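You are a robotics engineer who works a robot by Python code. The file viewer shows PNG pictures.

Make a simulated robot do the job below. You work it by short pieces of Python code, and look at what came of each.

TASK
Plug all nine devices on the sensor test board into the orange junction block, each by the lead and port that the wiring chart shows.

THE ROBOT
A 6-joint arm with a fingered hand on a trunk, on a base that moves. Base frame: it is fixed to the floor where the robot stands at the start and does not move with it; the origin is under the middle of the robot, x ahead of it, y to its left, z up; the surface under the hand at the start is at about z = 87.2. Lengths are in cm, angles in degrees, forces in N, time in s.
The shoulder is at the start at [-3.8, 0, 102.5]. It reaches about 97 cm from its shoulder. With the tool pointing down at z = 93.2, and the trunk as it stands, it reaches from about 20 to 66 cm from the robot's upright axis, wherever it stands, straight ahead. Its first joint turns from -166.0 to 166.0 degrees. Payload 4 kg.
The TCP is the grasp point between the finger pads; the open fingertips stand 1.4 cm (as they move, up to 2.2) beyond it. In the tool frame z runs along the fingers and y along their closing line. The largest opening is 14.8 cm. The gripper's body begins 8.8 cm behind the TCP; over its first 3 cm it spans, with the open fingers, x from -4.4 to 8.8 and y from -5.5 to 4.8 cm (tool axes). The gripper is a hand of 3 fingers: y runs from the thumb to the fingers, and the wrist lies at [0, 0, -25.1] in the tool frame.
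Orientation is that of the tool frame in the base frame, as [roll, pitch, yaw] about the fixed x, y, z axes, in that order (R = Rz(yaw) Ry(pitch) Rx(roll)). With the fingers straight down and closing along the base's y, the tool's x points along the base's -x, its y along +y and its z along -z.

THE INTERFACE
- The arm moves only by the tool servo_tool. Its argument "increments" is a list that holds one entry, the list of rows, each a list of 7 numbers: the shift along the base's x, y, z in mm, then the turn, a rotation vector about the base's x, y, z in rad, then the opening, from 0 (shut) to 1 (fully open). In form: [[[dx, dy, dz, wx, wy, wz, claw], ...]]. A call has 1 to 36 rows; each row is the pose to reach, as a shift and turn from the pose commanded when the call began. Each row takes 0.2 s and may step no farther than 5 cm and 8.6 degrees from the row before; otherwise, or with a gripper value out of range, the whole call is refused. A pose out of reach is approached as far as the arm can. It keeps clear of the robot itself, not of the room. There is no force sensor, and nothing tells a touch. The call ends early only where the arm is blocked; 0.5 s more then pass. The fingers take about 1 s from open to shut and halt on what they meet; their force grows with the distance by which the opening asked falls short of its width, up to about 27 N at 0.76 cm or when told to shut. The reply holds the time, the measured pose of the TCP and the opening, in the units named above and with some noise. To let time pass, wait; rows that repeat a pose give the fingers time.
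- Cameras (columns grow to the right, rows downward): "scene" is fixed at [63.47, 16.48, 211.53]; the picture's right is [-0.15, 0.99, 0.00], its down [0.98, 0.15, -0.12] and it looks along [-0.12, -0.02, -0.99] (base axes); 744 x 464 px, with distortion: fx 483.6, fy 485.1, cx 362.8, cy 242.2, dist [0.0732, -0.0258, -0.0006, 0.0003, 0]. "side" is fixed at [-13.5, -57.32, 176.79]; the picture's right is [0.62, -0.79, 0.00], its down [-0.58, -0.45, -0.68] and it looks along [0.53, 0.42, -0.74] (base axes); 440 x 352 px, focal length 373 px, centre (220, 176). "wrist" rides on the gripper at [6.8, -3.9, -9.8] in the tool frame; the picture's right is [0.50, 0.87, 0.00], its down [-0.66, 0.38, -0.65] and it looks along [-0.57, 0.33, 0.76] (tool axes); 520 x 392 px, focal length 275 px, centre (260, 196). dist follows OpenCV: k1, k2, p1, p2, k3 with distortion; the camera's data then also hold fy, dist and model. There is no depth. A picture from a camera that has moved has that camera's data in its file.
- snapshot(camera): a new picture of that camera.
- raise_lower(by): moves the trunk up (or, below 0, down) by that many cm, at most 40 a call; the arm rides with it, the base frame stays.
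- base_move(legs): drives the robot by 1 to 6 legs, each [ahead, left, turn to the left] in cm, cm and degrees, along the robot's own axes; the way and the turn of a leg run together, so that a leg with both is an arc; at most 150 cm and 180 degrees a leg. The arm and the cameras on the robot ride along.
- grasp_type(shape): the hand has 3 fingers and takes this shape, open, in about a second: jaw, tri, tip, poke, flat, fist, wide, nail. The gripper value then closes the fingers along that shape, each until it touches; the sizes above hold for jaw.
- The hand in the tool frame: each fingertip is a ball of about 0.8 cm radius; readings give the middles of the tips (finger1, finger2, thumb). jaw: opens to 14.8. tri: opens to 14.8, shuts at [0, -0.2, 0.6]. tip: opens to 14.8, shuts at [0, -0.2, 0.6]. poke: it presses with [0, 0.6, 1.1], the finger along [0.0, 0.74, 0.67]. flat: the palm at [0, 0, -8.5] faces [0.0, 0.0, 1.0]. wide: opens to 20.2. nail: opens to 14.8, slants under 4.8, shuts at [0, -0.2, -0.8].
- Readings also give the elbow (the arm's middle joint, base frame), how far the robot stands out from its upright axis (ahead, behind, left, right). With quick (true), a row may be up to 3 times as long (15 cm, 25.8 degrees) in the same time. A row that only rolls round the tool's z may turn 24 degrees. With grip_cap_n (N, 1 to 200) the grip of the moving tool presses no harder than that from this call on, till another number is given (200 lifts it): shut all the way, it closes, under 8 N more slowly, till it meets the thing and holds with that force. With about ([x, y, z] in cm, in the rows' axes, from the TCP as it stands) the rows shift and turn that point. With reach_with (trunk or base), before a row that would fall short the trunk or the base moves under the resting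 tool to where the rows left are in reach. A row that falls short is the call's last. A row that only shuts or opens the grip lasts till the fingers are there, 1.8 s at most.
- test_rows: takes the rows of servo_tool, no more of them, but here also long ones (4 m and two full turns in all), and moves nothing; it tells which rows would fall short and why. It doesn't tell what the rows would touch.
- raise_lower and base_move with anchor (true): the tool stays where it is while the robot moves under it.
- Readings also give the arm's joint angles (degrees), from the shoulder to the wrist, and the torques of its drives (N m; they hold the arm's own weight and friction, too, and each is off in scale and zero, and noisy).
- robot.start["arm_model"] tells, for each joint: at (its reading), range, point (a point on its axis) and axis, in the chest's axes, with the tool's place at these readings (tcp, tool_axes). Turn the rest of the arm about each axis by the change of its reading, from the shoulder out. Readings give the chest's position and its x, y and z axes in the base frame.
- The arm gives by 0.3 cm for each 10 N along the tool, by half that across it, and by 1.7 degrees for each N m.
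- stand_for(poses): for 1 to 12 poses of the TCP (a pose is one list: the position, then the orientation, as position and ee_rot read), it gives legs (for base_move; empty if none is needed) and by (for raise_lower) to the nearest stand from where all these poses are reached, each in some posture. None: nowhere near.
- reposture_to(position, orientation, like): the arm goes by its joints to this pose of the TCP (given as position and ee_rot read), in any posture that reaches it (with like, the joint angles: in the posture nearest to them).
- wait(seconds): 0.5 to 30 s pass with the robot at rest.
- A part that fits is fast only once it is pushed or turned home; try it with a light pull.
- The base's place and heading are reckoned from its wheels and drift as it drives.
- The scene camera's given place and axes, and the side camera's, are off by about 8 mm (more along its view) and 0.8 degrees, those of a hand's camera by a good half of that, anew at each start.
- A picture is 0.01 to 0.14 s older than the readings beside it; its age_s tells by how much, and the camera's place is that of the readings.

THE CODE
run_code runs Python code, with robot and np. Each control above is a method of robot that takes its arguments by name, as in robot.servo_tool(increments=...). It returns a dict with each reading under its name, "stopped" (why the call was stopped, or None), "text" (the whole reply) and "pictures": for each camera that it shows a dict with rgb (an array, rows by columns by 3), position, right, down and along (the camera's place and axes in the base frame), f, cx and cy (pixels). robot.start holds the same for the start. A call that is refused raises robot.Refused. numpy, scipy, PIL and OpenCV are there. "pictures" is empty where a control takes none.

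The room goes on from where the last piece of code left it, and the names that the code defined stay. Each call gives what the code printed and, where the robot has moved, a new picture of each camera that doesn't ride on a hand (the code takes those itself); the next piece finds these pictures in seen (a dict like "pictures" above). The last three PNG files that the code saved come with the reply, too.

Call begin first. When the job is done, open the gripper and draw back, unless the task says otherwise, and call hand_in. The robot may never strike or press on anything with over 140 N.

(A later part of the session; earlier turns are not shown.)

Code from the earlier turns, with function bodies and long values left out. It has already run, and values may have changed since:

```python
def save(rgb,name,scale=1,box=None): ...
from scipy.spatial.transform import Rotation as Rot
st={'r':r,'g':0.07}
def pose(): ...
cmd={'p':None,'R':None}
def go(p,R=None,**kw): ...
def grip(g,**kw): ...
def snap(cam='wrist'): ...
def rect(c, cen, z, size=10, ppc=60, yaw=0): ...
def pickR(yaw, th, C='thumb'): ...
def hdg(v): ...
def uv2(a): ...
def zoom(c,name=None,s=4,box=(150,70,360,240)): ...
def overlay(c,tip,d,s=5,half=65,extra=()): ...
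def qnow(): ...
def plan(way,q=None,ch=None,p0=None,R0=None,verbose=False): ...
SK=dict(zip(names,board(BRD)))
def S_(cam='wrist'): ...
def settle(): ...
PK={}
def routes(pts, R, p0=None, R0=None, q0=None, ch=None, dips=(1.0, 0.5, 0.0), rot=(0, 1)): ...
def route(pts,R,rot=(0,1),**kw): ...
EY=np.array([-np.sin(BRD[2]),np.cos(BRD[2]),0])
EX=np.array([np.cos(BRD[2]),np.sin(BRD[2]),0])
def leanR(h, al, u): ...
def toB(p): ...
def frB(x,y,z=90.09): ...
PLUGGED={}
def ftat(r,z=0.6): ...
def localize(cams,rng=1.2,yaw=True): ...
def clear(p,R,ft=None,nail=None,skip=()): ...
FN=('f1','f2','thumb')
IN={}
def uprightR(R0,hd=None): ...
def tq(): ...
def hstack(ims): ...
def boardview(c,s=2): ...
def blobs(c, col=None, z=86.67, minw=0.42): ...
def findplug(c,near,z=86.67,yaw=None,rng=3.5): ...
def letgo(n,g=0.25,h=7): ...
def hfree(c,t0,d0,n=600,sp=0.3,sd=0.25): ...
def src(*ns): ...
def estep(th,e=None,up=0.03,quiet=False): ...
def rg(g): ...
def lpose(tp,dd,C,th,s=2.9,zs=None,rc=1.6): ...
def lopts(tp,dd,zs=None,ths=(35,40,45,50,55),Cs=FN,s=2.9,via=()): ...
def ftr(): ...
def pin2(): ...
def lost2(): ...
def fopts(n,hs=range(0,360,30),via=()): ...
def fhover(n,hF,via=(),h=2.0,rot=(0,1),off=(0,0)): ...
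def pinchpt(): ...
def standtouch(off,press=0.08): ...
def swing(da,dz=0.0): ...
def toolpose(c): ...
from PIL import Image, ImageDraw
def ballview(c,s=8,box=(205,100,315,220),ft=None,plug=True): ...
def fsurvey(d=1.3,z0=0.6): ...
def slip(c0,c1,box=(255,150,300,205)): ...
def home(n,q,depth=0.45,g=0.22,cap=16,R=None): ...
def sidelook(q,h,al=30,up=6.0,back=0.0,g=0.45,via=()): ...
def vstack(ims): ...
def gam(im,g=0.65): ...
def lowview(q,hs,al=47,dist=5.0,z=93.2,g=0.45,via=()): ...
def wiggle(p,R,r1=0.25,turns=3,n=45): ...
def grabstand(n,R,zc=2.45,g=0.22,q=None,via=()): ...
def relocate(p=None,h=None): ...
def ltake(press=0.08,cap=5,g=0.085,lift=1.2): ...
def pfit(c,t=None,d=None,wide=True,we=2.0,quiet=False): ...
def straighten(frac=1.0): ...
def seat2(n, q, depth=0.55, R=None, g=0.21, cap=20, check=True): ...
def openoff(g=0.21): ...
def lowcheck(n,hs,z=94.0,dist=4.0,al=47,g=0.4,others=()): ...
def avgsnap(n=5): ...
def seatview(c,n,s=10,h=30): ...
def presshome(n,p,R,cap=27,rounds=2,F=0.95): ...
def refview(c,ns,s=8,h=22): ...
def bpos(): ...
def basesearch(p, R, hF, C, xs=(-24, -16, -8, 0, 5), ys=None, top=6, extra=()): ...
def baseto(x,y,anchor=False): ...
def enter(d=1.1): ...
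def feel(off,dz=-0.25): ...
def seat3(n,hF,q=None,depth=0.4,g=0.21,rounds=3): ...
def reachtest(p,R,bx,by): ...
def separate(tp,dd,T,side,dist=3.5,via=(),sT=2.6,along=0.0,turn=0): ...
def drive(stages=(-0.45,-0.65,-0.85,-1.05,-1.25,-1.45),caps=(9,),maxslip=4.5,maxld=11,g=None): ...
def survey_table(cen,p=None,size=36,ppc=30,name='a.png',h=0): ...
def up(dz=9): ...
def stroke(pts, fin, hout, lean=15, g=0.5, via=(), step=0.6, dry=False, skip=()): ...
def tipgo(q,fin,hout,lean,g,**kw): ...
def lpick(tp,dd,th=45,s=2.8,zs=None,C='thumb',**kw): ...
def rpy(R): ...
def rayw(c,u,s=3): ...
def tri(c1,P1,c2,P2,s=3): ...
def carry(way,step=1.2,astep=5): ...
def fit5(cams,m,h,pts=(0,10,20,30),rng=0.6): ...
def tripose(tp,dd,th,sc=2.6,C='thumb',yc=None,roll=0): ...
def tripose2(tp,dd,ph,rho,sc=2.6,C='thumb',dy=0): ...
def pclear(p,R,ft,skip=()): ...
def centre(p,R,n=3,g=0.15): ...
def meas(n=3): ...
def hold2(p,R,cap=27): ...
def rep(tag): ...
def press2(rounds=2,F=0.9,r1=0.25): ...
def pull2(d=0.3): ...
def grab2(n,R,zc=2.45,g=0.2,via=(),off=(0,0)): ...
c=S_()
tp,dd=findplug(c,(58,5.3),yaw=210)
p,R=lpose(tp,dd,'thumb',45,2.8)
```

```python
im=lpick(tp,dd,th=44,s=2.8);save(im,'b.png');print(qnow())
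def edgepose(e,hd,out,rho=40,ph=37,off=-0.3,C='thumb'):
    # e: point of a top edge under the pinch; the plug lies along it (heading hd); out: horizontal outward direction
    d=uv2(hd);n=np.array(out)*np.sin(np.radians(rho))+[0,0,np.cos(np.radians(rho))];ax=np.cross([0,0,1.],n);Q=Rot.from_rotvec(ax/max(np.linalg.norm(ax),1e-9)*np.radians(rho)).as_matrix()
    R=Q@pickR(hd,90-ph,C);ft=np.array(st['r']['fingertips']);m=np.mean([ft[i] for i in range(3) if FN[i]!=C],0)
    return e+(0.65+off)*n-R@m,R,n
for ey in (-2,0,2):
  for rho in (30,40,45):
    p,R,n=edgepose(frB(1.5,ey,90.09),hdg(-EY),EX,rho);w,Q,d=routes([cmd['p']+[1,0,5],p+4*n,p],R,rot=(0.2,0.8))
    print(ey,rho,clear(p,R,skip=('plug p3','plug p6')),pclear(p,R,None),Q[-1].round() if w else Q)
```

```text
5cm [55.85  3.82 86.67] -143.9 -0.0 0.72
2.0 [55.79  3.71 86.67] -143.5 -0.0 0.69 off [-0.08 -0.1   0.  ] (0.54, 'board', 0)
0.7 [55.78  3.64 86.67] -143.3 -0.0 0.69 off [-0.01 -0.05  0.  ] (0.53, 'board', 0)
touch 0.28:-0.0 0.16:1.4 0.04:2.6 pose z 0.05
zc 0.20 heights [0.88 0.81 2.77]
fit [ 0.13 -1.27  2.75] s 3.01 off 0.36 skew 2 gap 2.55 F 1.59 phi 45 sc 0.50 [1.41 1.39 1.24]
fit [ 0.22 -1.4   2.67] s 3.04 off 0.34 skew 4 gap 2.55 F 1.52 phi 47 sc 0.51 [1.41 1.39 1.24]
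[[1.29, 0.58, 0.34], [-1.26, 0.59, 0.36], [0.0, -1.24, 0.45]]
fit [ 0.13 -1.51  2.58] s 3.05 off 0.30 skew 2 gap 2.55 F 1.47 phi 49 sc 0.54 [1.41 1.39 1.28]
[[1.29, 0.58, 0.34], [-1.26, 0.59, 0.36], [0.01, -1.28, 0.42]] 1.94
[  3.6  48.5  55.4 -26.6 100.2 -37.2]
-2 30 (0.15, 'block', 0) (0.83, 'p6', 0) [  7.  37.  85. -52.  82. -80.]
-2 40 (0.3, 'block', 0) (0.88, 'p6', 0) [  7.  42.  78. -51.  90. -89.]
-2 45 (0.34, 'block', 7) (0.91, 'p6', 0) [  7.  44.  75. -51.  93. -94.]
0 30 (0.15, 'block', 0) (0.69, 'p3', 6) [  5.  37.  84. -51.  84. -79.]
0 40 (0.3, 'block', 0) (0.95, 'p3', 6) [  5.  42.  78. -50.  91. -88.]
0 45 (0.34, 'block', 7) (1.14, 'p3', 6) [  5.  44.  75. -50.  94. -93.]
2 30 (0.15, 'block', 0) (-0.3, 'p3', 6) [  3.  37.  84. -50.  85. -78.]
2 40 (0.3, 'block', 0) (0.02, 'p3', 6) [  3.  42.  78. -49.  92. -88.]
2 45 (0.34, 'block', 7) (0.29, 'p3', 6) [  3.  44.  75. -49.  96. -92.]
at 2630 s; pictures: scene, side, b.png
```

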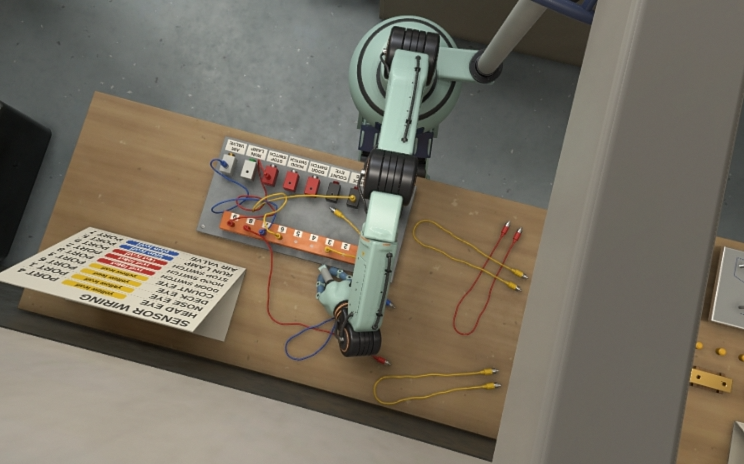

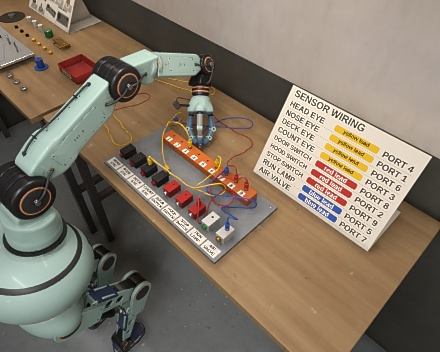

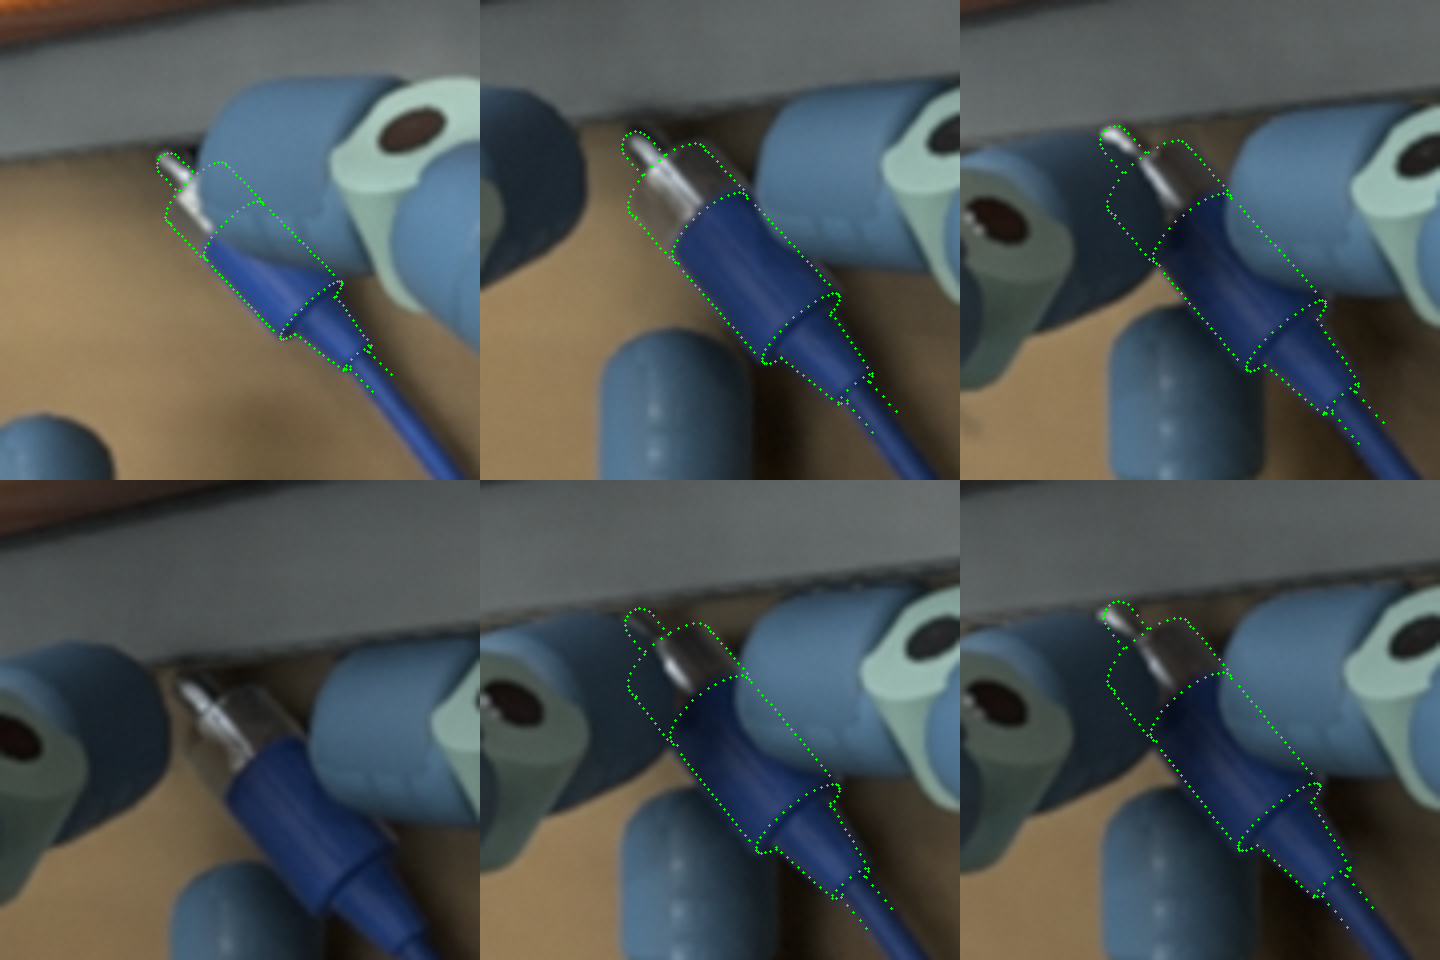

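```python
p,R,n=edgepose(frB(1.5,-1,90.09),hdg(-EY),EX,40)
route([cmd['p']+[0.5,0,2],p+4*n,p+1.6*n],R,rot=(0.1,0.85),step=1.5);go(p+1.2*n,R,hold=1);c=S_();im=pfit(c);print(pose()[0]-cmd['p'])
save(hstack([im,boardview(c,2)]),'b.png')
```

```text
fit [ 0.23 -1.33  2.77] s 3.07 off 0.33 skew 4 gap 2.55 F 1.62 phi 45 sc 0.59 [1.41 1.39 1.28]
[ 0.3  -0.18 -0.15]
at 2637 s; pictures: scene, side, b.png
```

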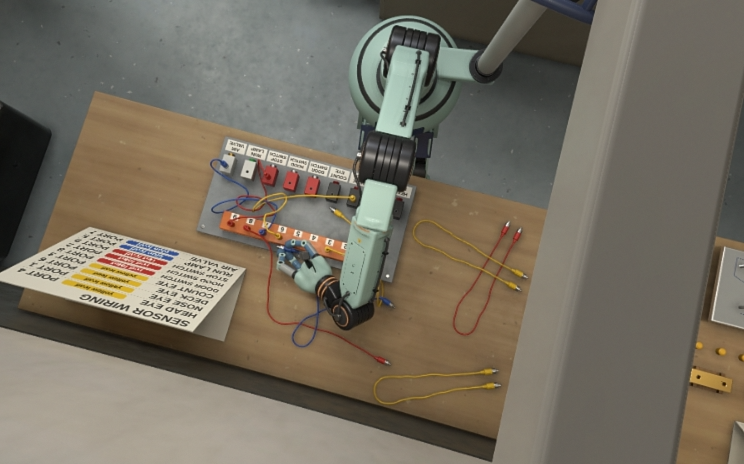

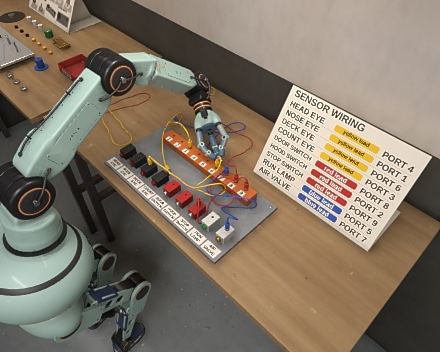

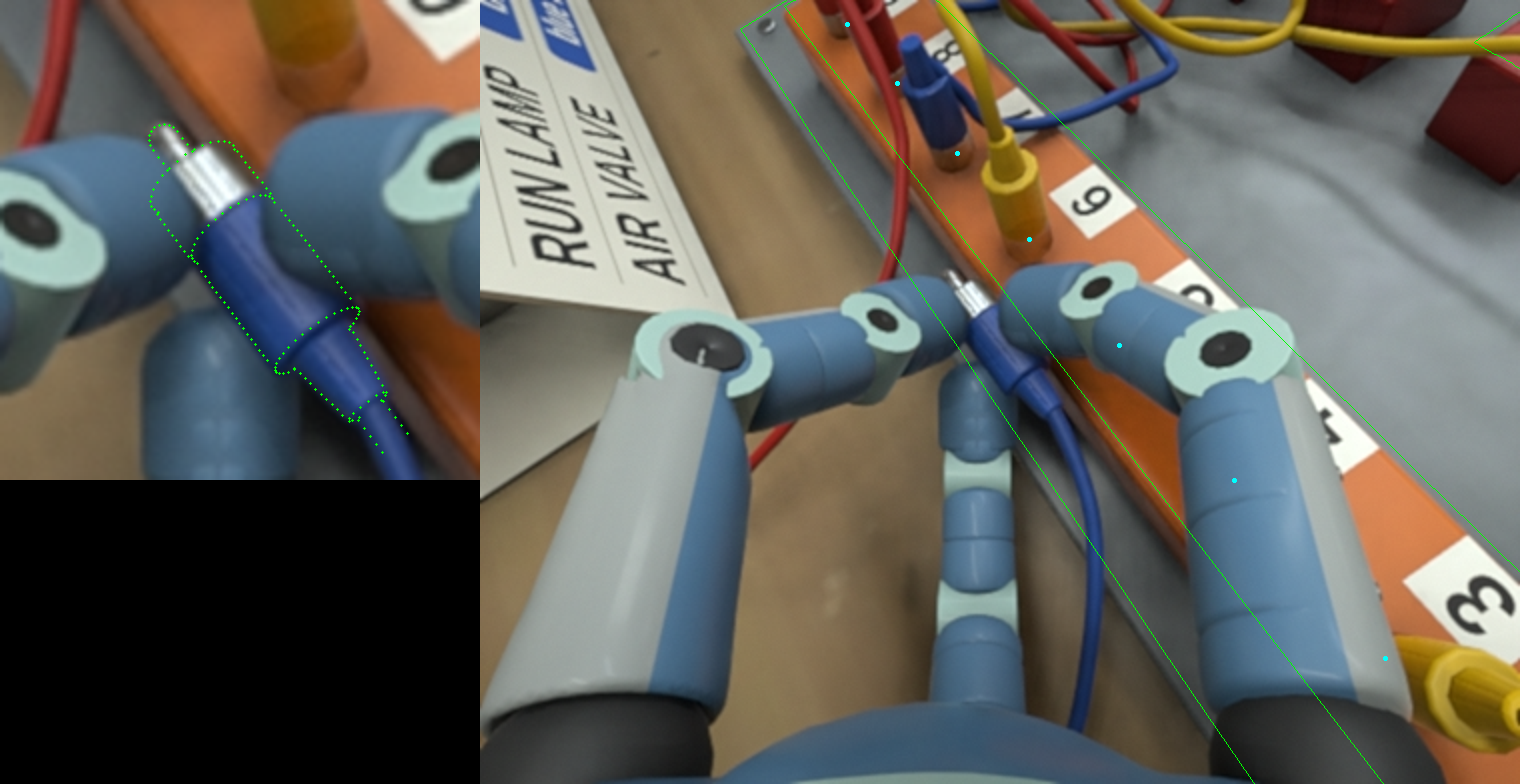

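```python
def edgepush(p,R,n,ks=(0.5,0.2,-0.1,-0.35),want=-0.25):
    e=np.mean([pose()[0]-cmd['p'] for i in range(1)],0);p=p-e*0.8;go(p+0.9*n,R,step=0.3,hold=1);t0=np.array(tq());ims=[]
    for k in ks:
        go(p+k*n,R,step=0.2,hold=2);c=S_();im=pfit(c);t=np.array(tq())-t0;print('  k',k,'err %.2f'%((pose()[0]-cmd['p']-e)@n),t.round(1));ims.append(im)
        if float(pin2().split()[3])<want: break
    return p,ims
p,ims=edgepush(p,R,n);save(hstack(ims),'b.png')
```

```text
fit [ 0.31 -1.31  2.89] s 3.04 off 0.14 skew 0 gap 2.58 F 1.48 phi 37 sc 0.64 [1.5  1.21 1.28]
  k 0.5 err 0.05 [2.4 0. ]
fit [ 0.37 -1.42  2.84] s 3.08 off 0.02 skew 4 gap 2.67 F 1.35 phi 37 sc 0.65 [1.54 1.24 1.28]
  k 0.2 err 0.00 [2.8 0.5]
fit [ 0.4  -1.46  2.89] s 3.13 off 0.03 skew 6 gap 2.60 F 1.42 phi 37 sc 0.66 [1.45 1.24 1.36]
  k -0.1 err 0.20 [4.3 1.1]
fit [ 0.47 -1.62  2.88] s 3.16 off -0.06 skew 4 gap 2.56 F 1.26 phi 36 sc 0.69 [1.45 1.16 1.5 ]
  k -0.35 err 0.27 [6.9 2.4]
at 2645 s; pictures: scene, side, b.png
```

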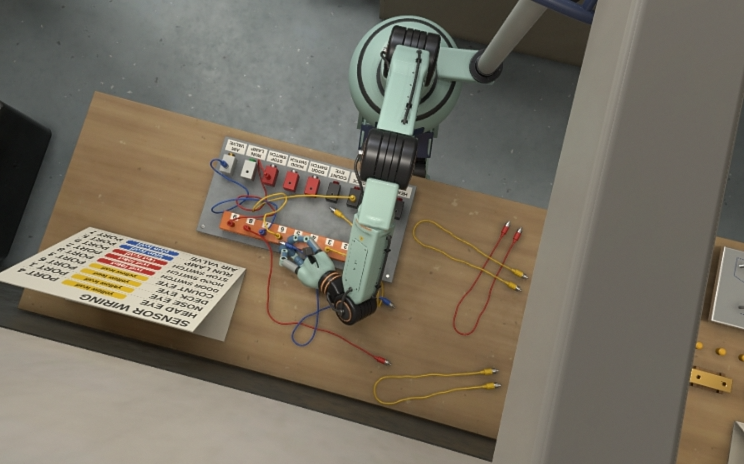

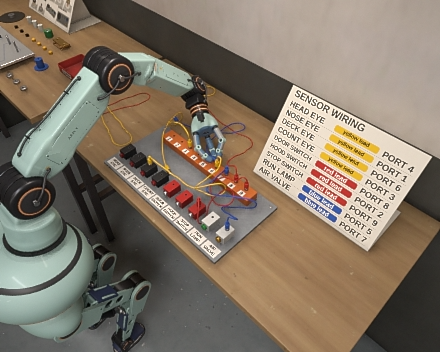

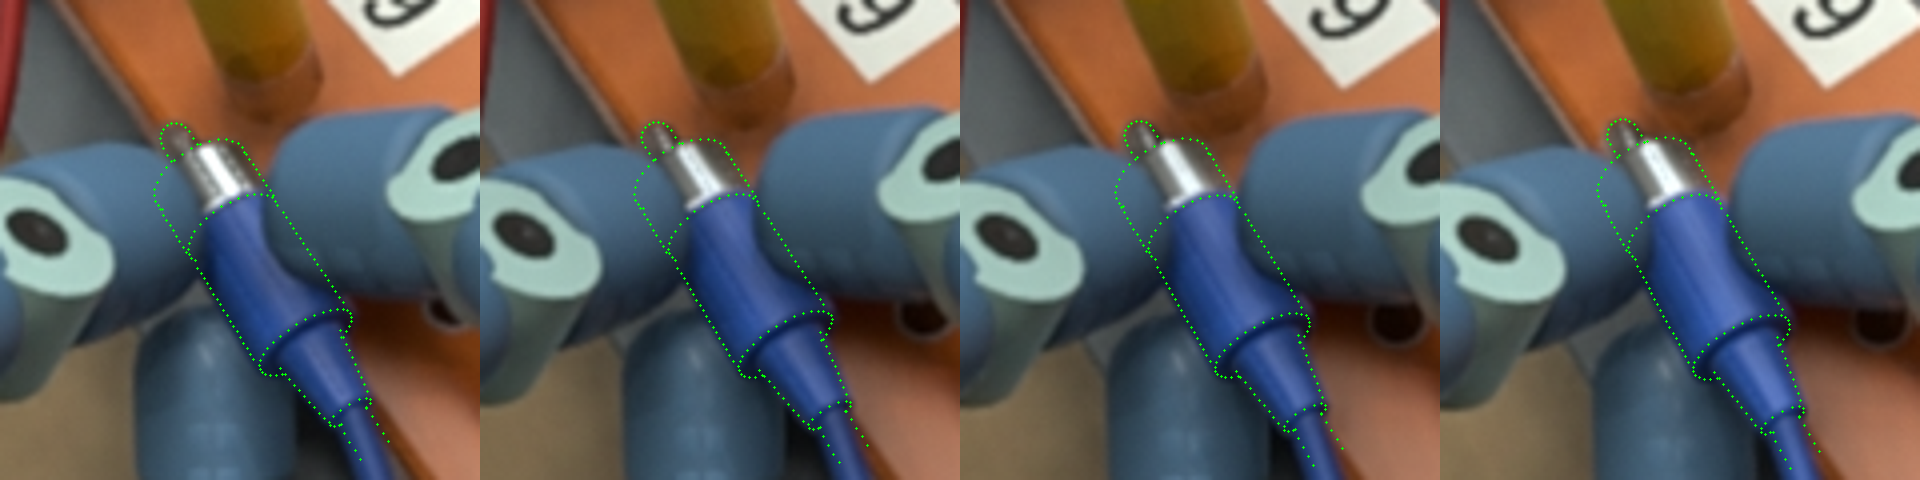

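```python
grip(0,grip_cap_n=8);c=S_();i0=pfit(c);go(p+0.3*n,R,step=0.2);go(p+1.5*n,R,step=0.5,hold=1);c=S_();i1=pfit(c);grip(0,grip_cap_n=11);c=S_();i2=pfit(c);i3=hfree(c,PK['htp'],PK['hd']);print(pin2(),st['r']['fingertips']);save(hstack([i0,i1,i2,i3]),'b.png')
```

```text
fit [ 0.49 -1.62  2.82] s 3.16 off -0.14 skew 7 gap 2.51 F 1.33 phi 36 sc 0.68 [1.44 1.13 1.45]
fit [ 0.42 -1.23  2.99] s 3.12 off -0.12 skew 5 gap 2.58 F 1.22 phi 30 sc 0.63 [1.45 1.25 1.18]
fit [ 0.41 -1.19  2.94] s 3.11 off -0.18 skew 6 gap 2.52 F 1.24 phi 28 sc 0.63 [1.45 1.19 1.21]
free fit [ 0.44 -1.23  2.93] [ 0.1  -0.48  0.87] phi 29.3 score 0.63
s 3.12 off -0.18 skew 7 gap 2.52 F 1.23 phi 29 [[1.36, 0.51, 0.37], [-1.15, 0.32, 0.22], [0.03, -1.21, 0.36]]
at 2649 s; pictures: scene, side, b.png
```

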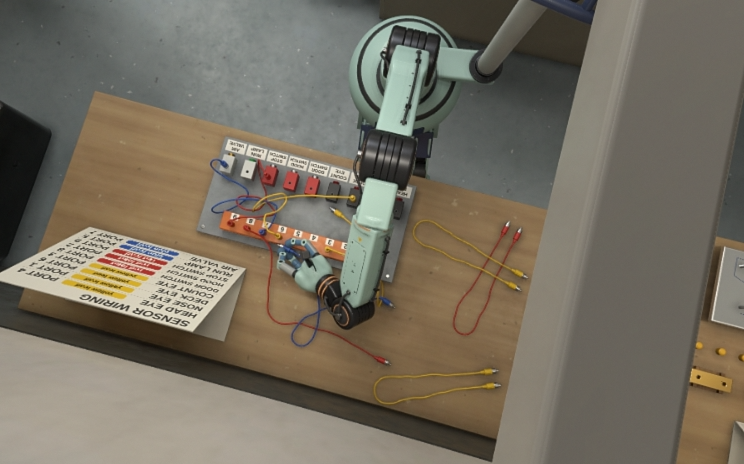

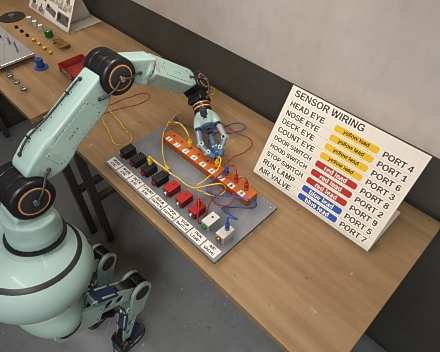

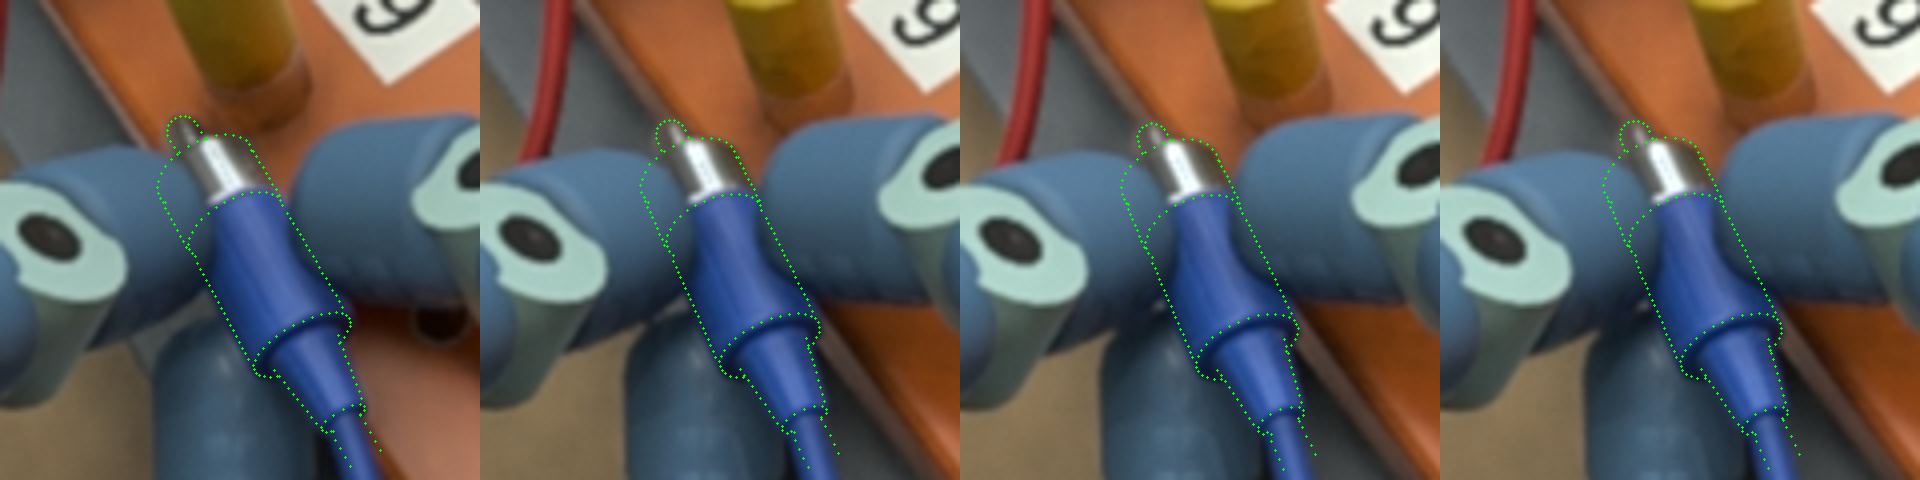

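```python
def fopts2(n,hs,via=()):
    for h in hs:
        R=uprightR(pickR(h,0,PK['C']));p=SK[n]-R@PK['htp'];w,Q,d=routes(list(via)+[p+[0,0,4]],R)
        print(h,'cam %.0f'%hdg(R@[7,-3.7,0]),clear(p-[0,0,0.8],R,skip=tuple('plug '+k for k in PLUGGED))[:2],pclear(p-[0,0,0.8],R,None),pclear(p-[0,0,0.8],R,ftat(rg(0.2))),(round(d),Q[-1].round()) if w else 'no route')
fopts2('p5',(190,205,220,232,245),via=[p+4*n])
```

```text
190 cam 124 (0.7, 'block') (1.08, 'p6', 9) (1.05, 'p6', 9) (-92, array([ 38.,   3., 117.,  44.,  33., -80.]))
205 cam 139 (0.7, 'block') (1.54, 'p6', 8) (1.83, 'p6', 8) (-77, array([ 41.,   7., 113.,  47.,  43., -98.]))
220 cam 154 (0.7, 'block') (1.13, 'p6', 16) (1.1, 'p6', 15) (-62, array([  43.,   11.,  108.,   46.,   53., -111.]))
232 cam 166 (0.7, 'block') (0.43, 'p6', 16) (0.4, 'p6', 16) (-50, array([  44.,   14.,  102.,   43.,   60., -119.]))
245 cam 179 (0.7, 'block') (-0.32, 'p6', 17) (-0.52, 'p6', 16) (-37, array([  44.,   18.,   96.,   40.,   68., -128.]))
at 2649 s; pictures: none, as the robot has not moved
```

```python
im=fhover('p5',205,via=[p+4*n],h=2.0);im2=enter(d=1.0);save(im,'a.png');save(im2,'b.png')
```

```text
fit [ 0.25 -0.84  3.14] s 2.99 off -0.09 skew 4 gap 2.40 F 1.30 phi 22 sc 0.59 [1.34 1.14 1.16]
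board shift [0.23 0.08] yaw 0.00 n 2 res med 0.02 max 0.02
socket [-0.01 -0.02  0.  ] 1.67
(1.16, 'block', 14)
[[0.25, -0.85, 3.14], [0.23, -0.84, 3.13], [0.25, -0.85, 3.14]] s 2.99 off -0.09 skew 3 gap 2.40 F 1.30 phi 22
touch 0.47:0.4 0.34:-0.2 0.21:0.7 0.08:0.2 -0.05:2.1 pose z -0.15
fit [ 0.15 -0.78  3.11] s 3.02 off -0.13 skew -0 gap 2.45 F 1.32 phi 22 sc 0.49 [1.41 1.2  1.09]
zc 0.07 tip-q [ 1.22 -0.44] expected [ 0.94 -0.34] ring 1.65 [-0.18  0.05] tip z by fit 0.05
dz -0.10 depth 0.23 load 2.5 by load 0.03 [ 0.01 -0.07]
dz -0.25 depth 0.28 load 4.7 by load 0.11 [ 0.08 -0.06]
fit [ 0.02 -0.64  3.09] s 2.94 off -0.21 skew -3 gap 2.45 F 1.28 phi 18 sc 0.52 [1.41 1.2  1.09]
[-1.   0.4] tip [ 0.17 -0.11 -0.14]
at 2664 s; pictures: scene, side, a.png, b.png
```

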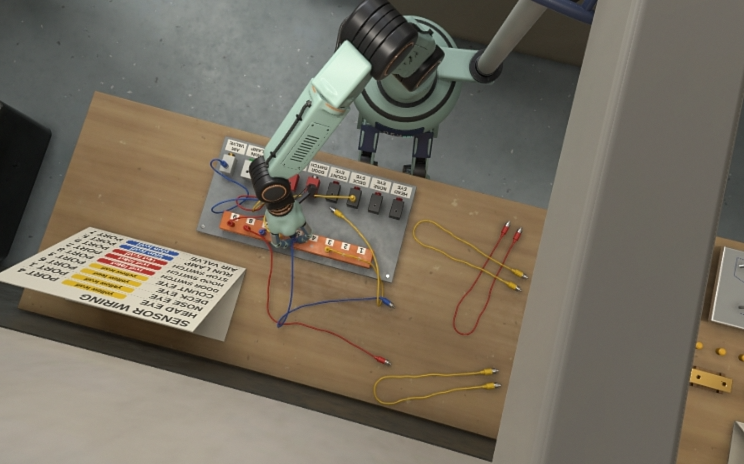

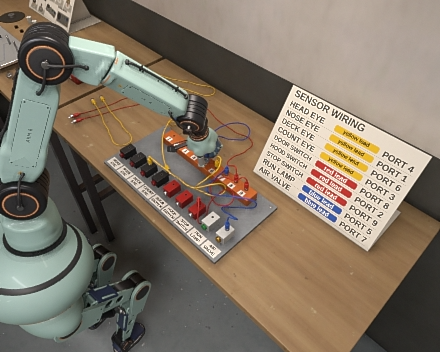

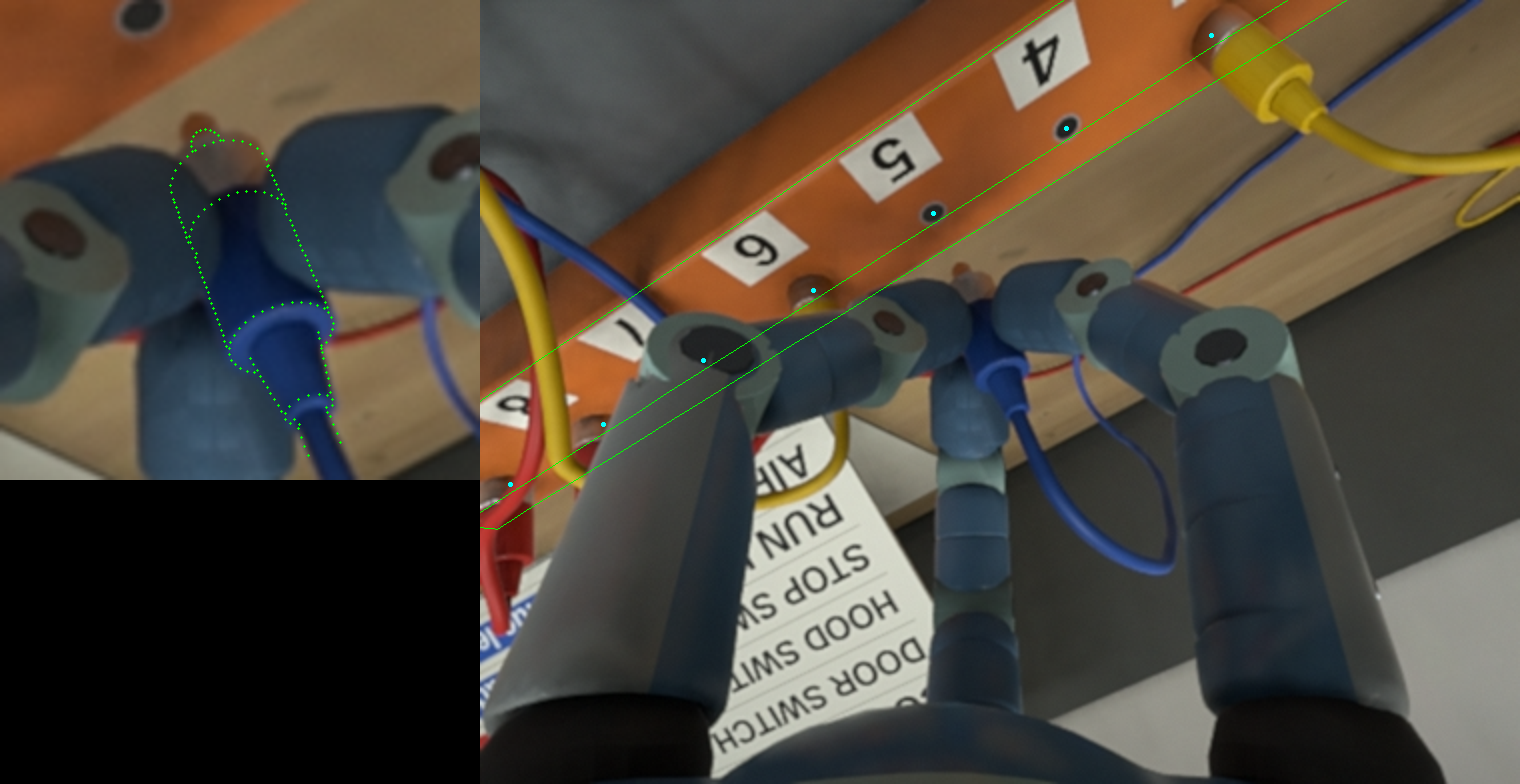

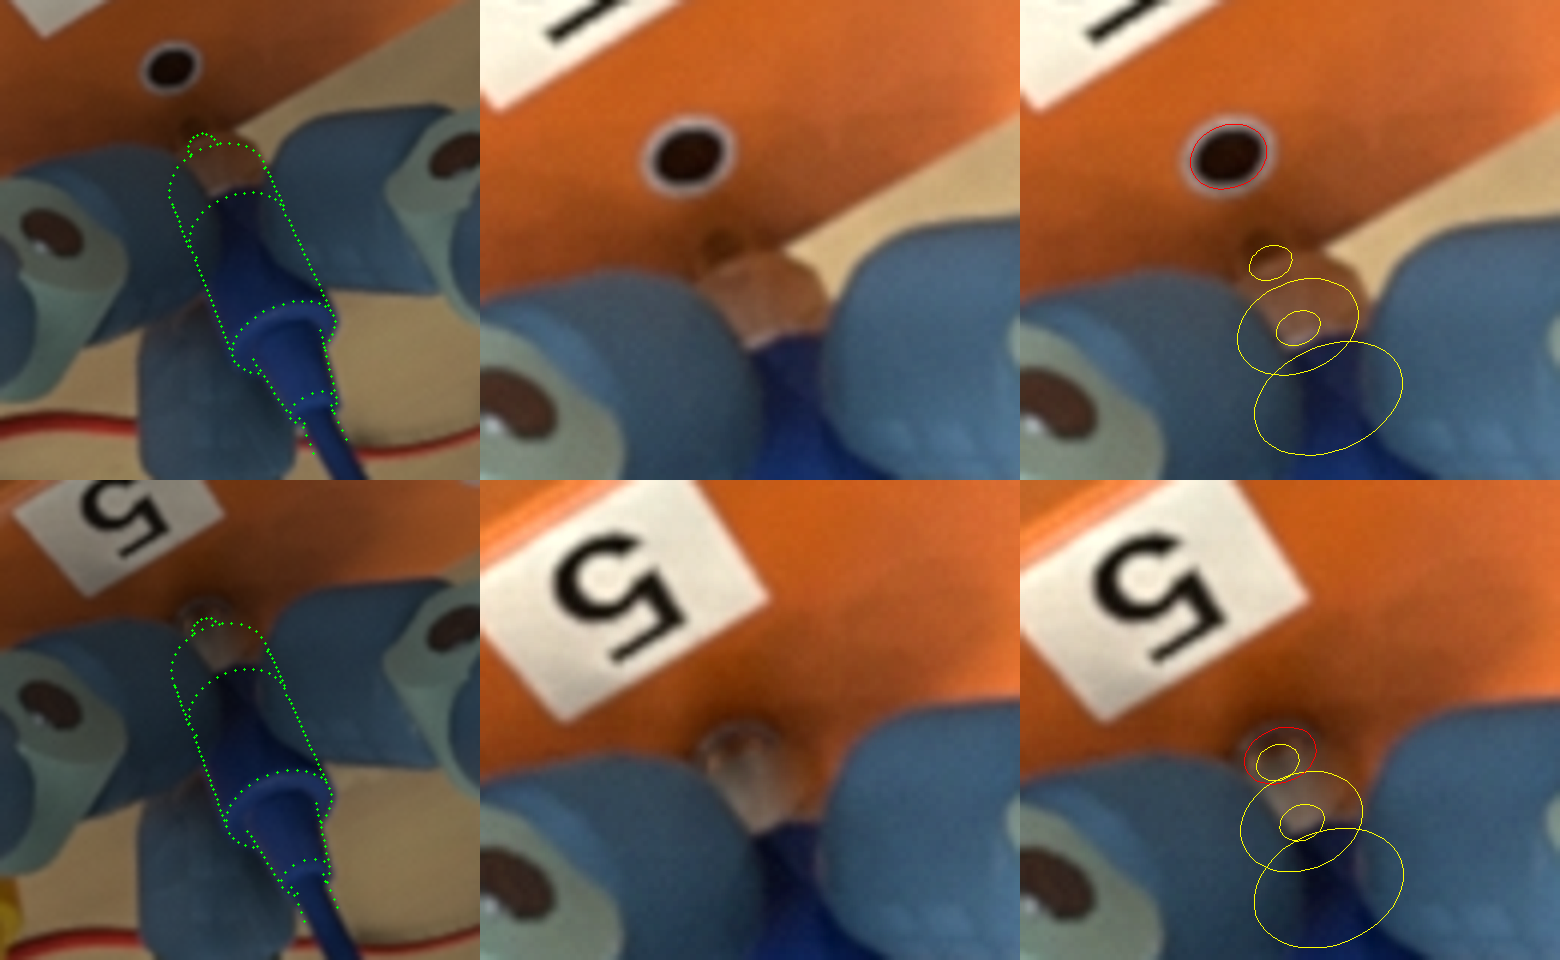

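```python
im=drive(stages=(-0.45,-0.65,-0.85,-1.05,-1.25,-1.45),caps=(16,),maxld=15);save(im,'b.png')
```

```text
fit [-0.35  0.06  2.81] s 2.52 off -0.13 skew -10 gap 2.45 F 1.31 phi 12 sc 0.52 [1.41 1.2  0.99]
dz -0.45 depth 0.32 load 4.7 by load 0.31 [ 0.09 -0.06]
    slip [0.4 0.2] s 2.52 off -0.14 skew -10 gap 2.45 F 1.30 phi 13 [1.41 1.2  0.99] clr 1.38 tip [ 0.75 -0.18  0.41]
dz -0.65 depth 0.64 load 7.2 by load 0.43 [ 0.18 -0.04]
    slip [0.6 0.4] s 2.96 off -0.16 skew 1 gap 2.45 F 1.20 phi 21 [1.41 1.2  0.99] clr 1.19 tip [ 0.08  0.01 -0.4 ]
dz -0.85 depth 0.68 load 10.0 by load 0.55 [ 0.17 -0.14]
    slip [0.4 0.8] s 3.00 off -0.04 skew 1 gap 2.36 F 1.25 phi 21 [1.29 1.2  0.99] clr 1.15 tip [ 0.15 -0.01 -0.5 ]
dz -1.05 depth 0.79 load 13.9 by load 0.63 [ 0.1  -0.14]
    slip [0.4 1.4] s 2.92 off -0.04 skew 0 gap 2.36 F 1.38 phi 19 [1.29 1.2  1.05] clr 1.14 tip [ 0.2  -0.01 -0.54]
dz -1.25 depth 0.90 load 12.2 by load 0.88 [0.14 0.03]
    slip [0.4 1.4] s 2.93 off -0.02 skew -1 gap 2.36 F 1.28 phi 18 [1.29 1.2  0.97] clr 0.93 tip [ 0.2  -0.02 -0.78]
dz -1.45 depth 1.24 load 11.5 by load 1.10 [ 0.18 -0.18]
    slip [0.6 1.4] s 2.67 off -0.12 skew -8 gap 2.29 F 1.24 phi 14 [1.29 1.15 0.97] clr 0.59 tip [ 0.47 -0.12 -0.6 ]
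at 2671 s; pictures: scene, side, b.png
```

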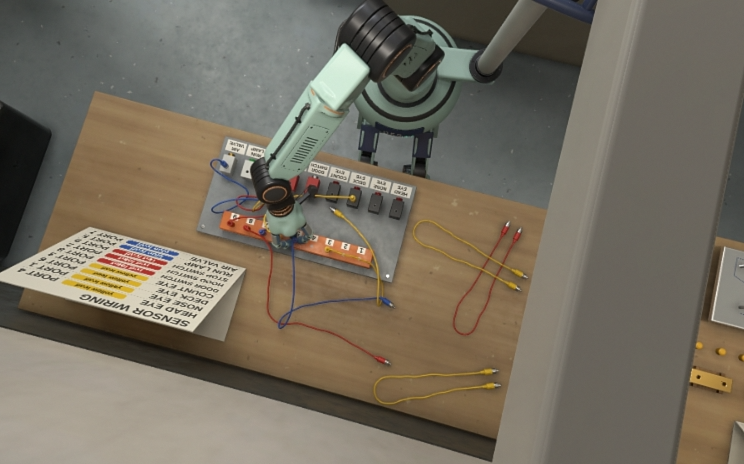

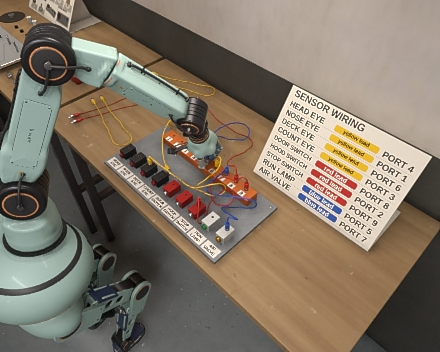

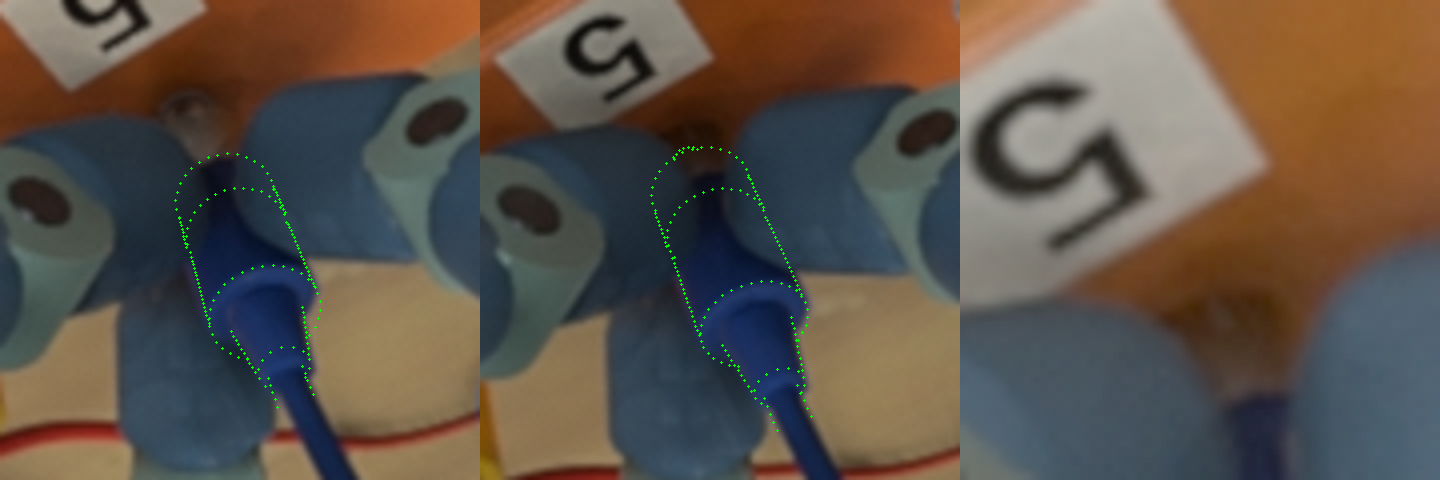

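```python
def seat4(n,hF,depth=0.8,rounds=2,q=None,g=0.2):
    q=IN['qs'] if q is None else q;R=pickR(hF,0,'thumb');p=np.array([q[0],q[1],90.09+2.4+0.88-depth])
    cl=pclear(p,R,ftat(rg(g)),skip=(n,));print(cl,clear(p,R,ftat(rg(g)),skip=tuple('plug '+k for k in PLUGGED)))
    if cl[0]<0.15: raise RuntimeError('neighbour in the way')
    if plan([(p,R)])[0]: raise RuntimeError('no way')
    go(p,R,g=g,step=0.3,astep=4,hold=1);settle();c=S_();p=centre(p,R,n=2);go(p,R,hold=1);c0=hold2(p,R,cap=24);press2(rounds,F=0.8);c1=S_();letgo(n,h=6);c2=S_()
    return hstack([gam(zoom(k,s=4,box=(205,95,295,215))) for k in (c,c0,c1)]+[c2['rgb']])
go(cmd['p']+[0,0,0.25],step=0.2,hold=1);i0=openoff();im=seat4('p5',172);save(vstack([i0,im]),'a.png')
go(cmd['p']+[0,0,4]);lowcheck('p5',(20,35,5),z=95.5,dist=6.5,al=48,g=0.6);c=avgsnap()
save(vstack([hstack([seatview(c,n,s=8,h=28) for n in ('p5','p6')]),hstack([seatview(c,n,s=8,h=28) for n in ('p3','p7')])]),'b.png')
```

```text
p5 stand fit [ 0.18 -0.04  0.64  0.4  -0.21] 0.66
(0.52, 'p6', 9) (1.08, 'block', 0)
radii [1.32 1.35 1.2 ] off [ 0.09 -0.03]
radii [1.27 1.36 1.2 ] [1.13 1.25 1.09] err [ 0.19 -0.02 -0.13]
press -0.17 (18) | wig -0.20 (18) | press -0.23 (24) | wig -0.24 (21) | free -0.17 (5) | [1.12 1.15 1.19]
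20 (3.31, 'plug p3', 14) False
35 (1.16, 'plug p3', 14) True
at 2707 s; pictures: scene, side, a.png, b.png
```

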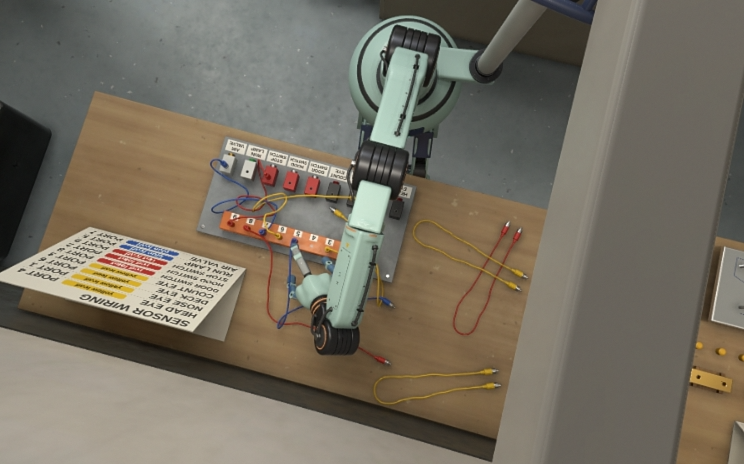

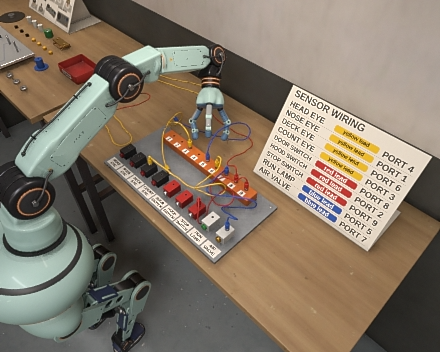

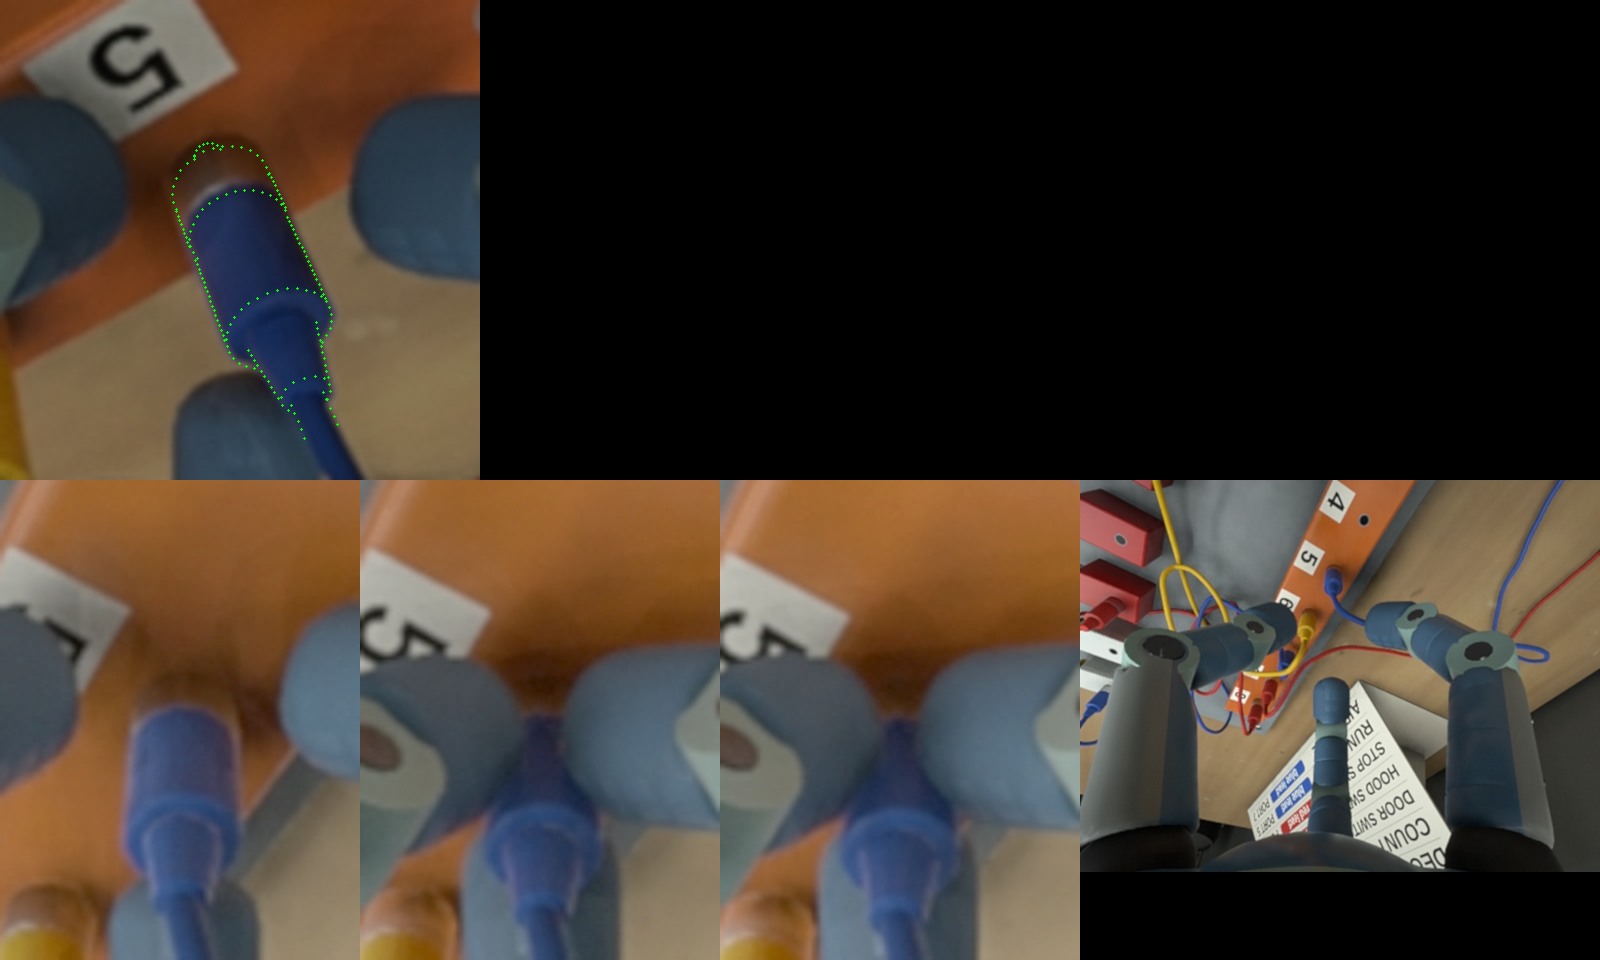

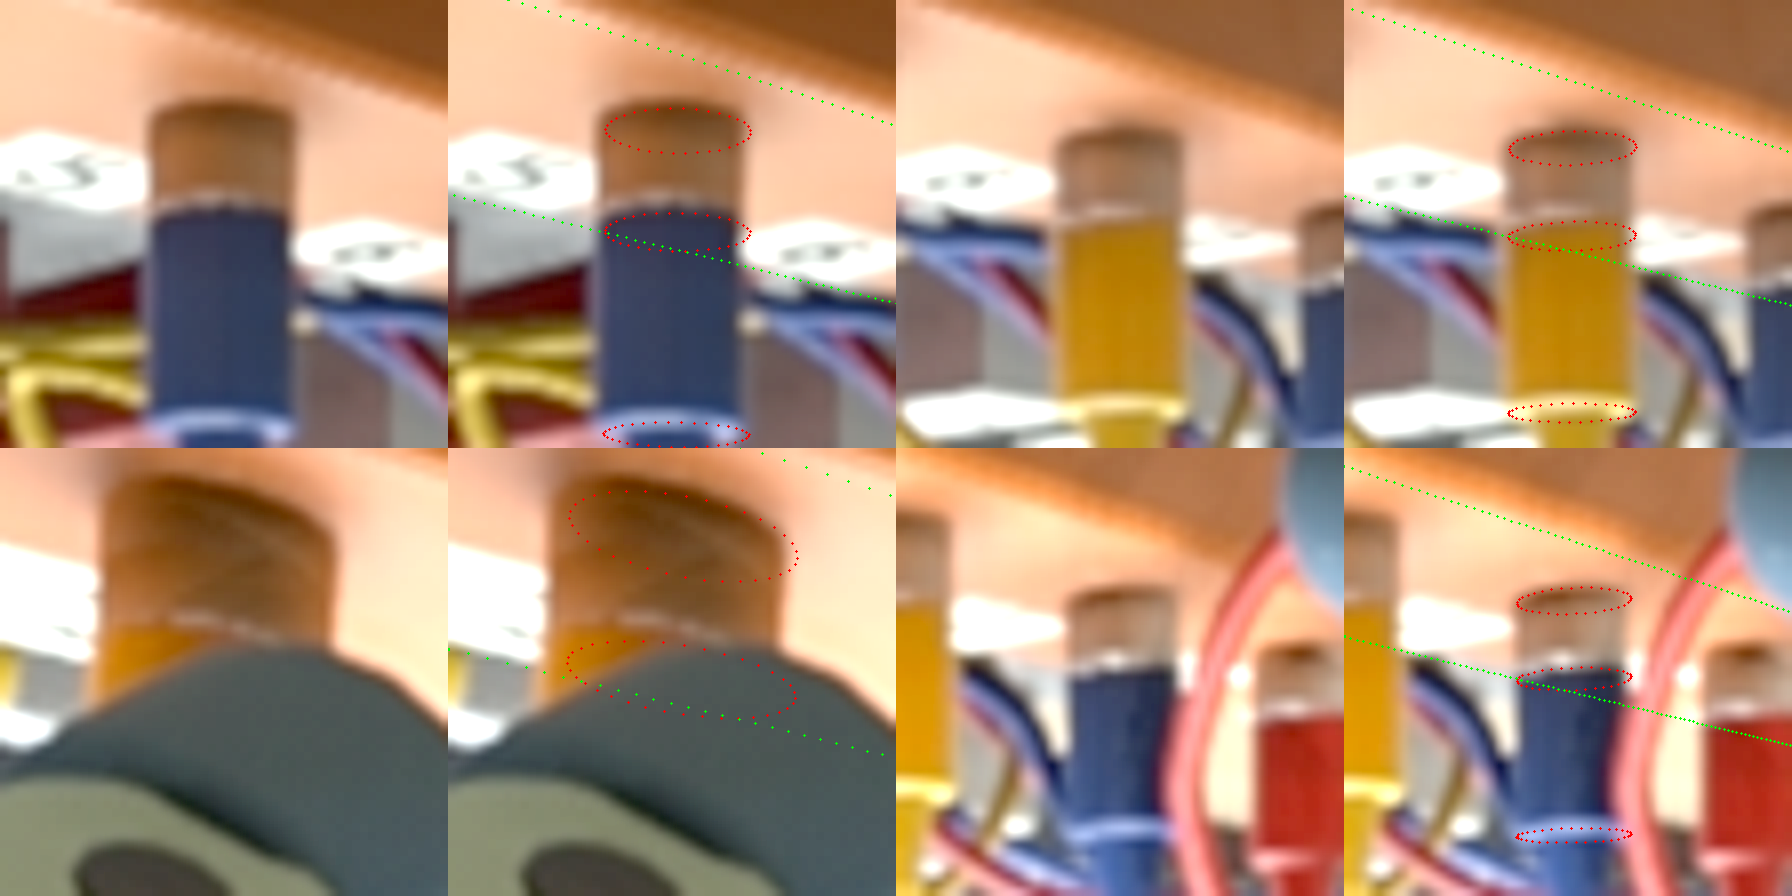

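```python
go(cmd['p']+[0,0,3],leanR(35,30,[0.87,-0.5]));route([[63,10,104]],leanR(0,0,[-0.87,0.5]),g=1.0);settle();c=avgsnap(3);cA=c
def grid(im,cen,size,ppc,step=5):
    im=Image.fromarray(np.asarray(im));d=ImageDraw.Draw(im);n=im.width
    for x in range(int(np.ceil((cen[0]-size/2)/step))*step,int(cen[0]+size/2)+1,step):
        v=(cen[0]-x)*ppc+n/2;d.line([0,v,12,v],fill=(0,255,0));d.text((14,v-5),str(x),fill=(0,255,0))
        for y in range(int(np.ceil((cen[1]-size/2)/step))*step,int(cen[1]+size/2)+1,step):
            u=(cen[1]-y)*ppc+n/2;d.ellipse([u-1.5,v-1.5,u+1.5,v+1.5],fill=(0,255,0));d.text((u-5,2),str(y),fill=(0,255,0))
    return im
def top(c,cen,size=44,ppc=25,z=86.4): return grid(gam(rect(c,np.array([cen[0],cen[1],z]),z,size=size,ppc=ppc),0.8),cen,size,ppc)
save(top(c,(68,8)),'b.png');save(top(snap('scene'),(58,15),80,14),'a.png')
```

```text
at 2715 s; pictures: scene, side, b.png, a.png
```

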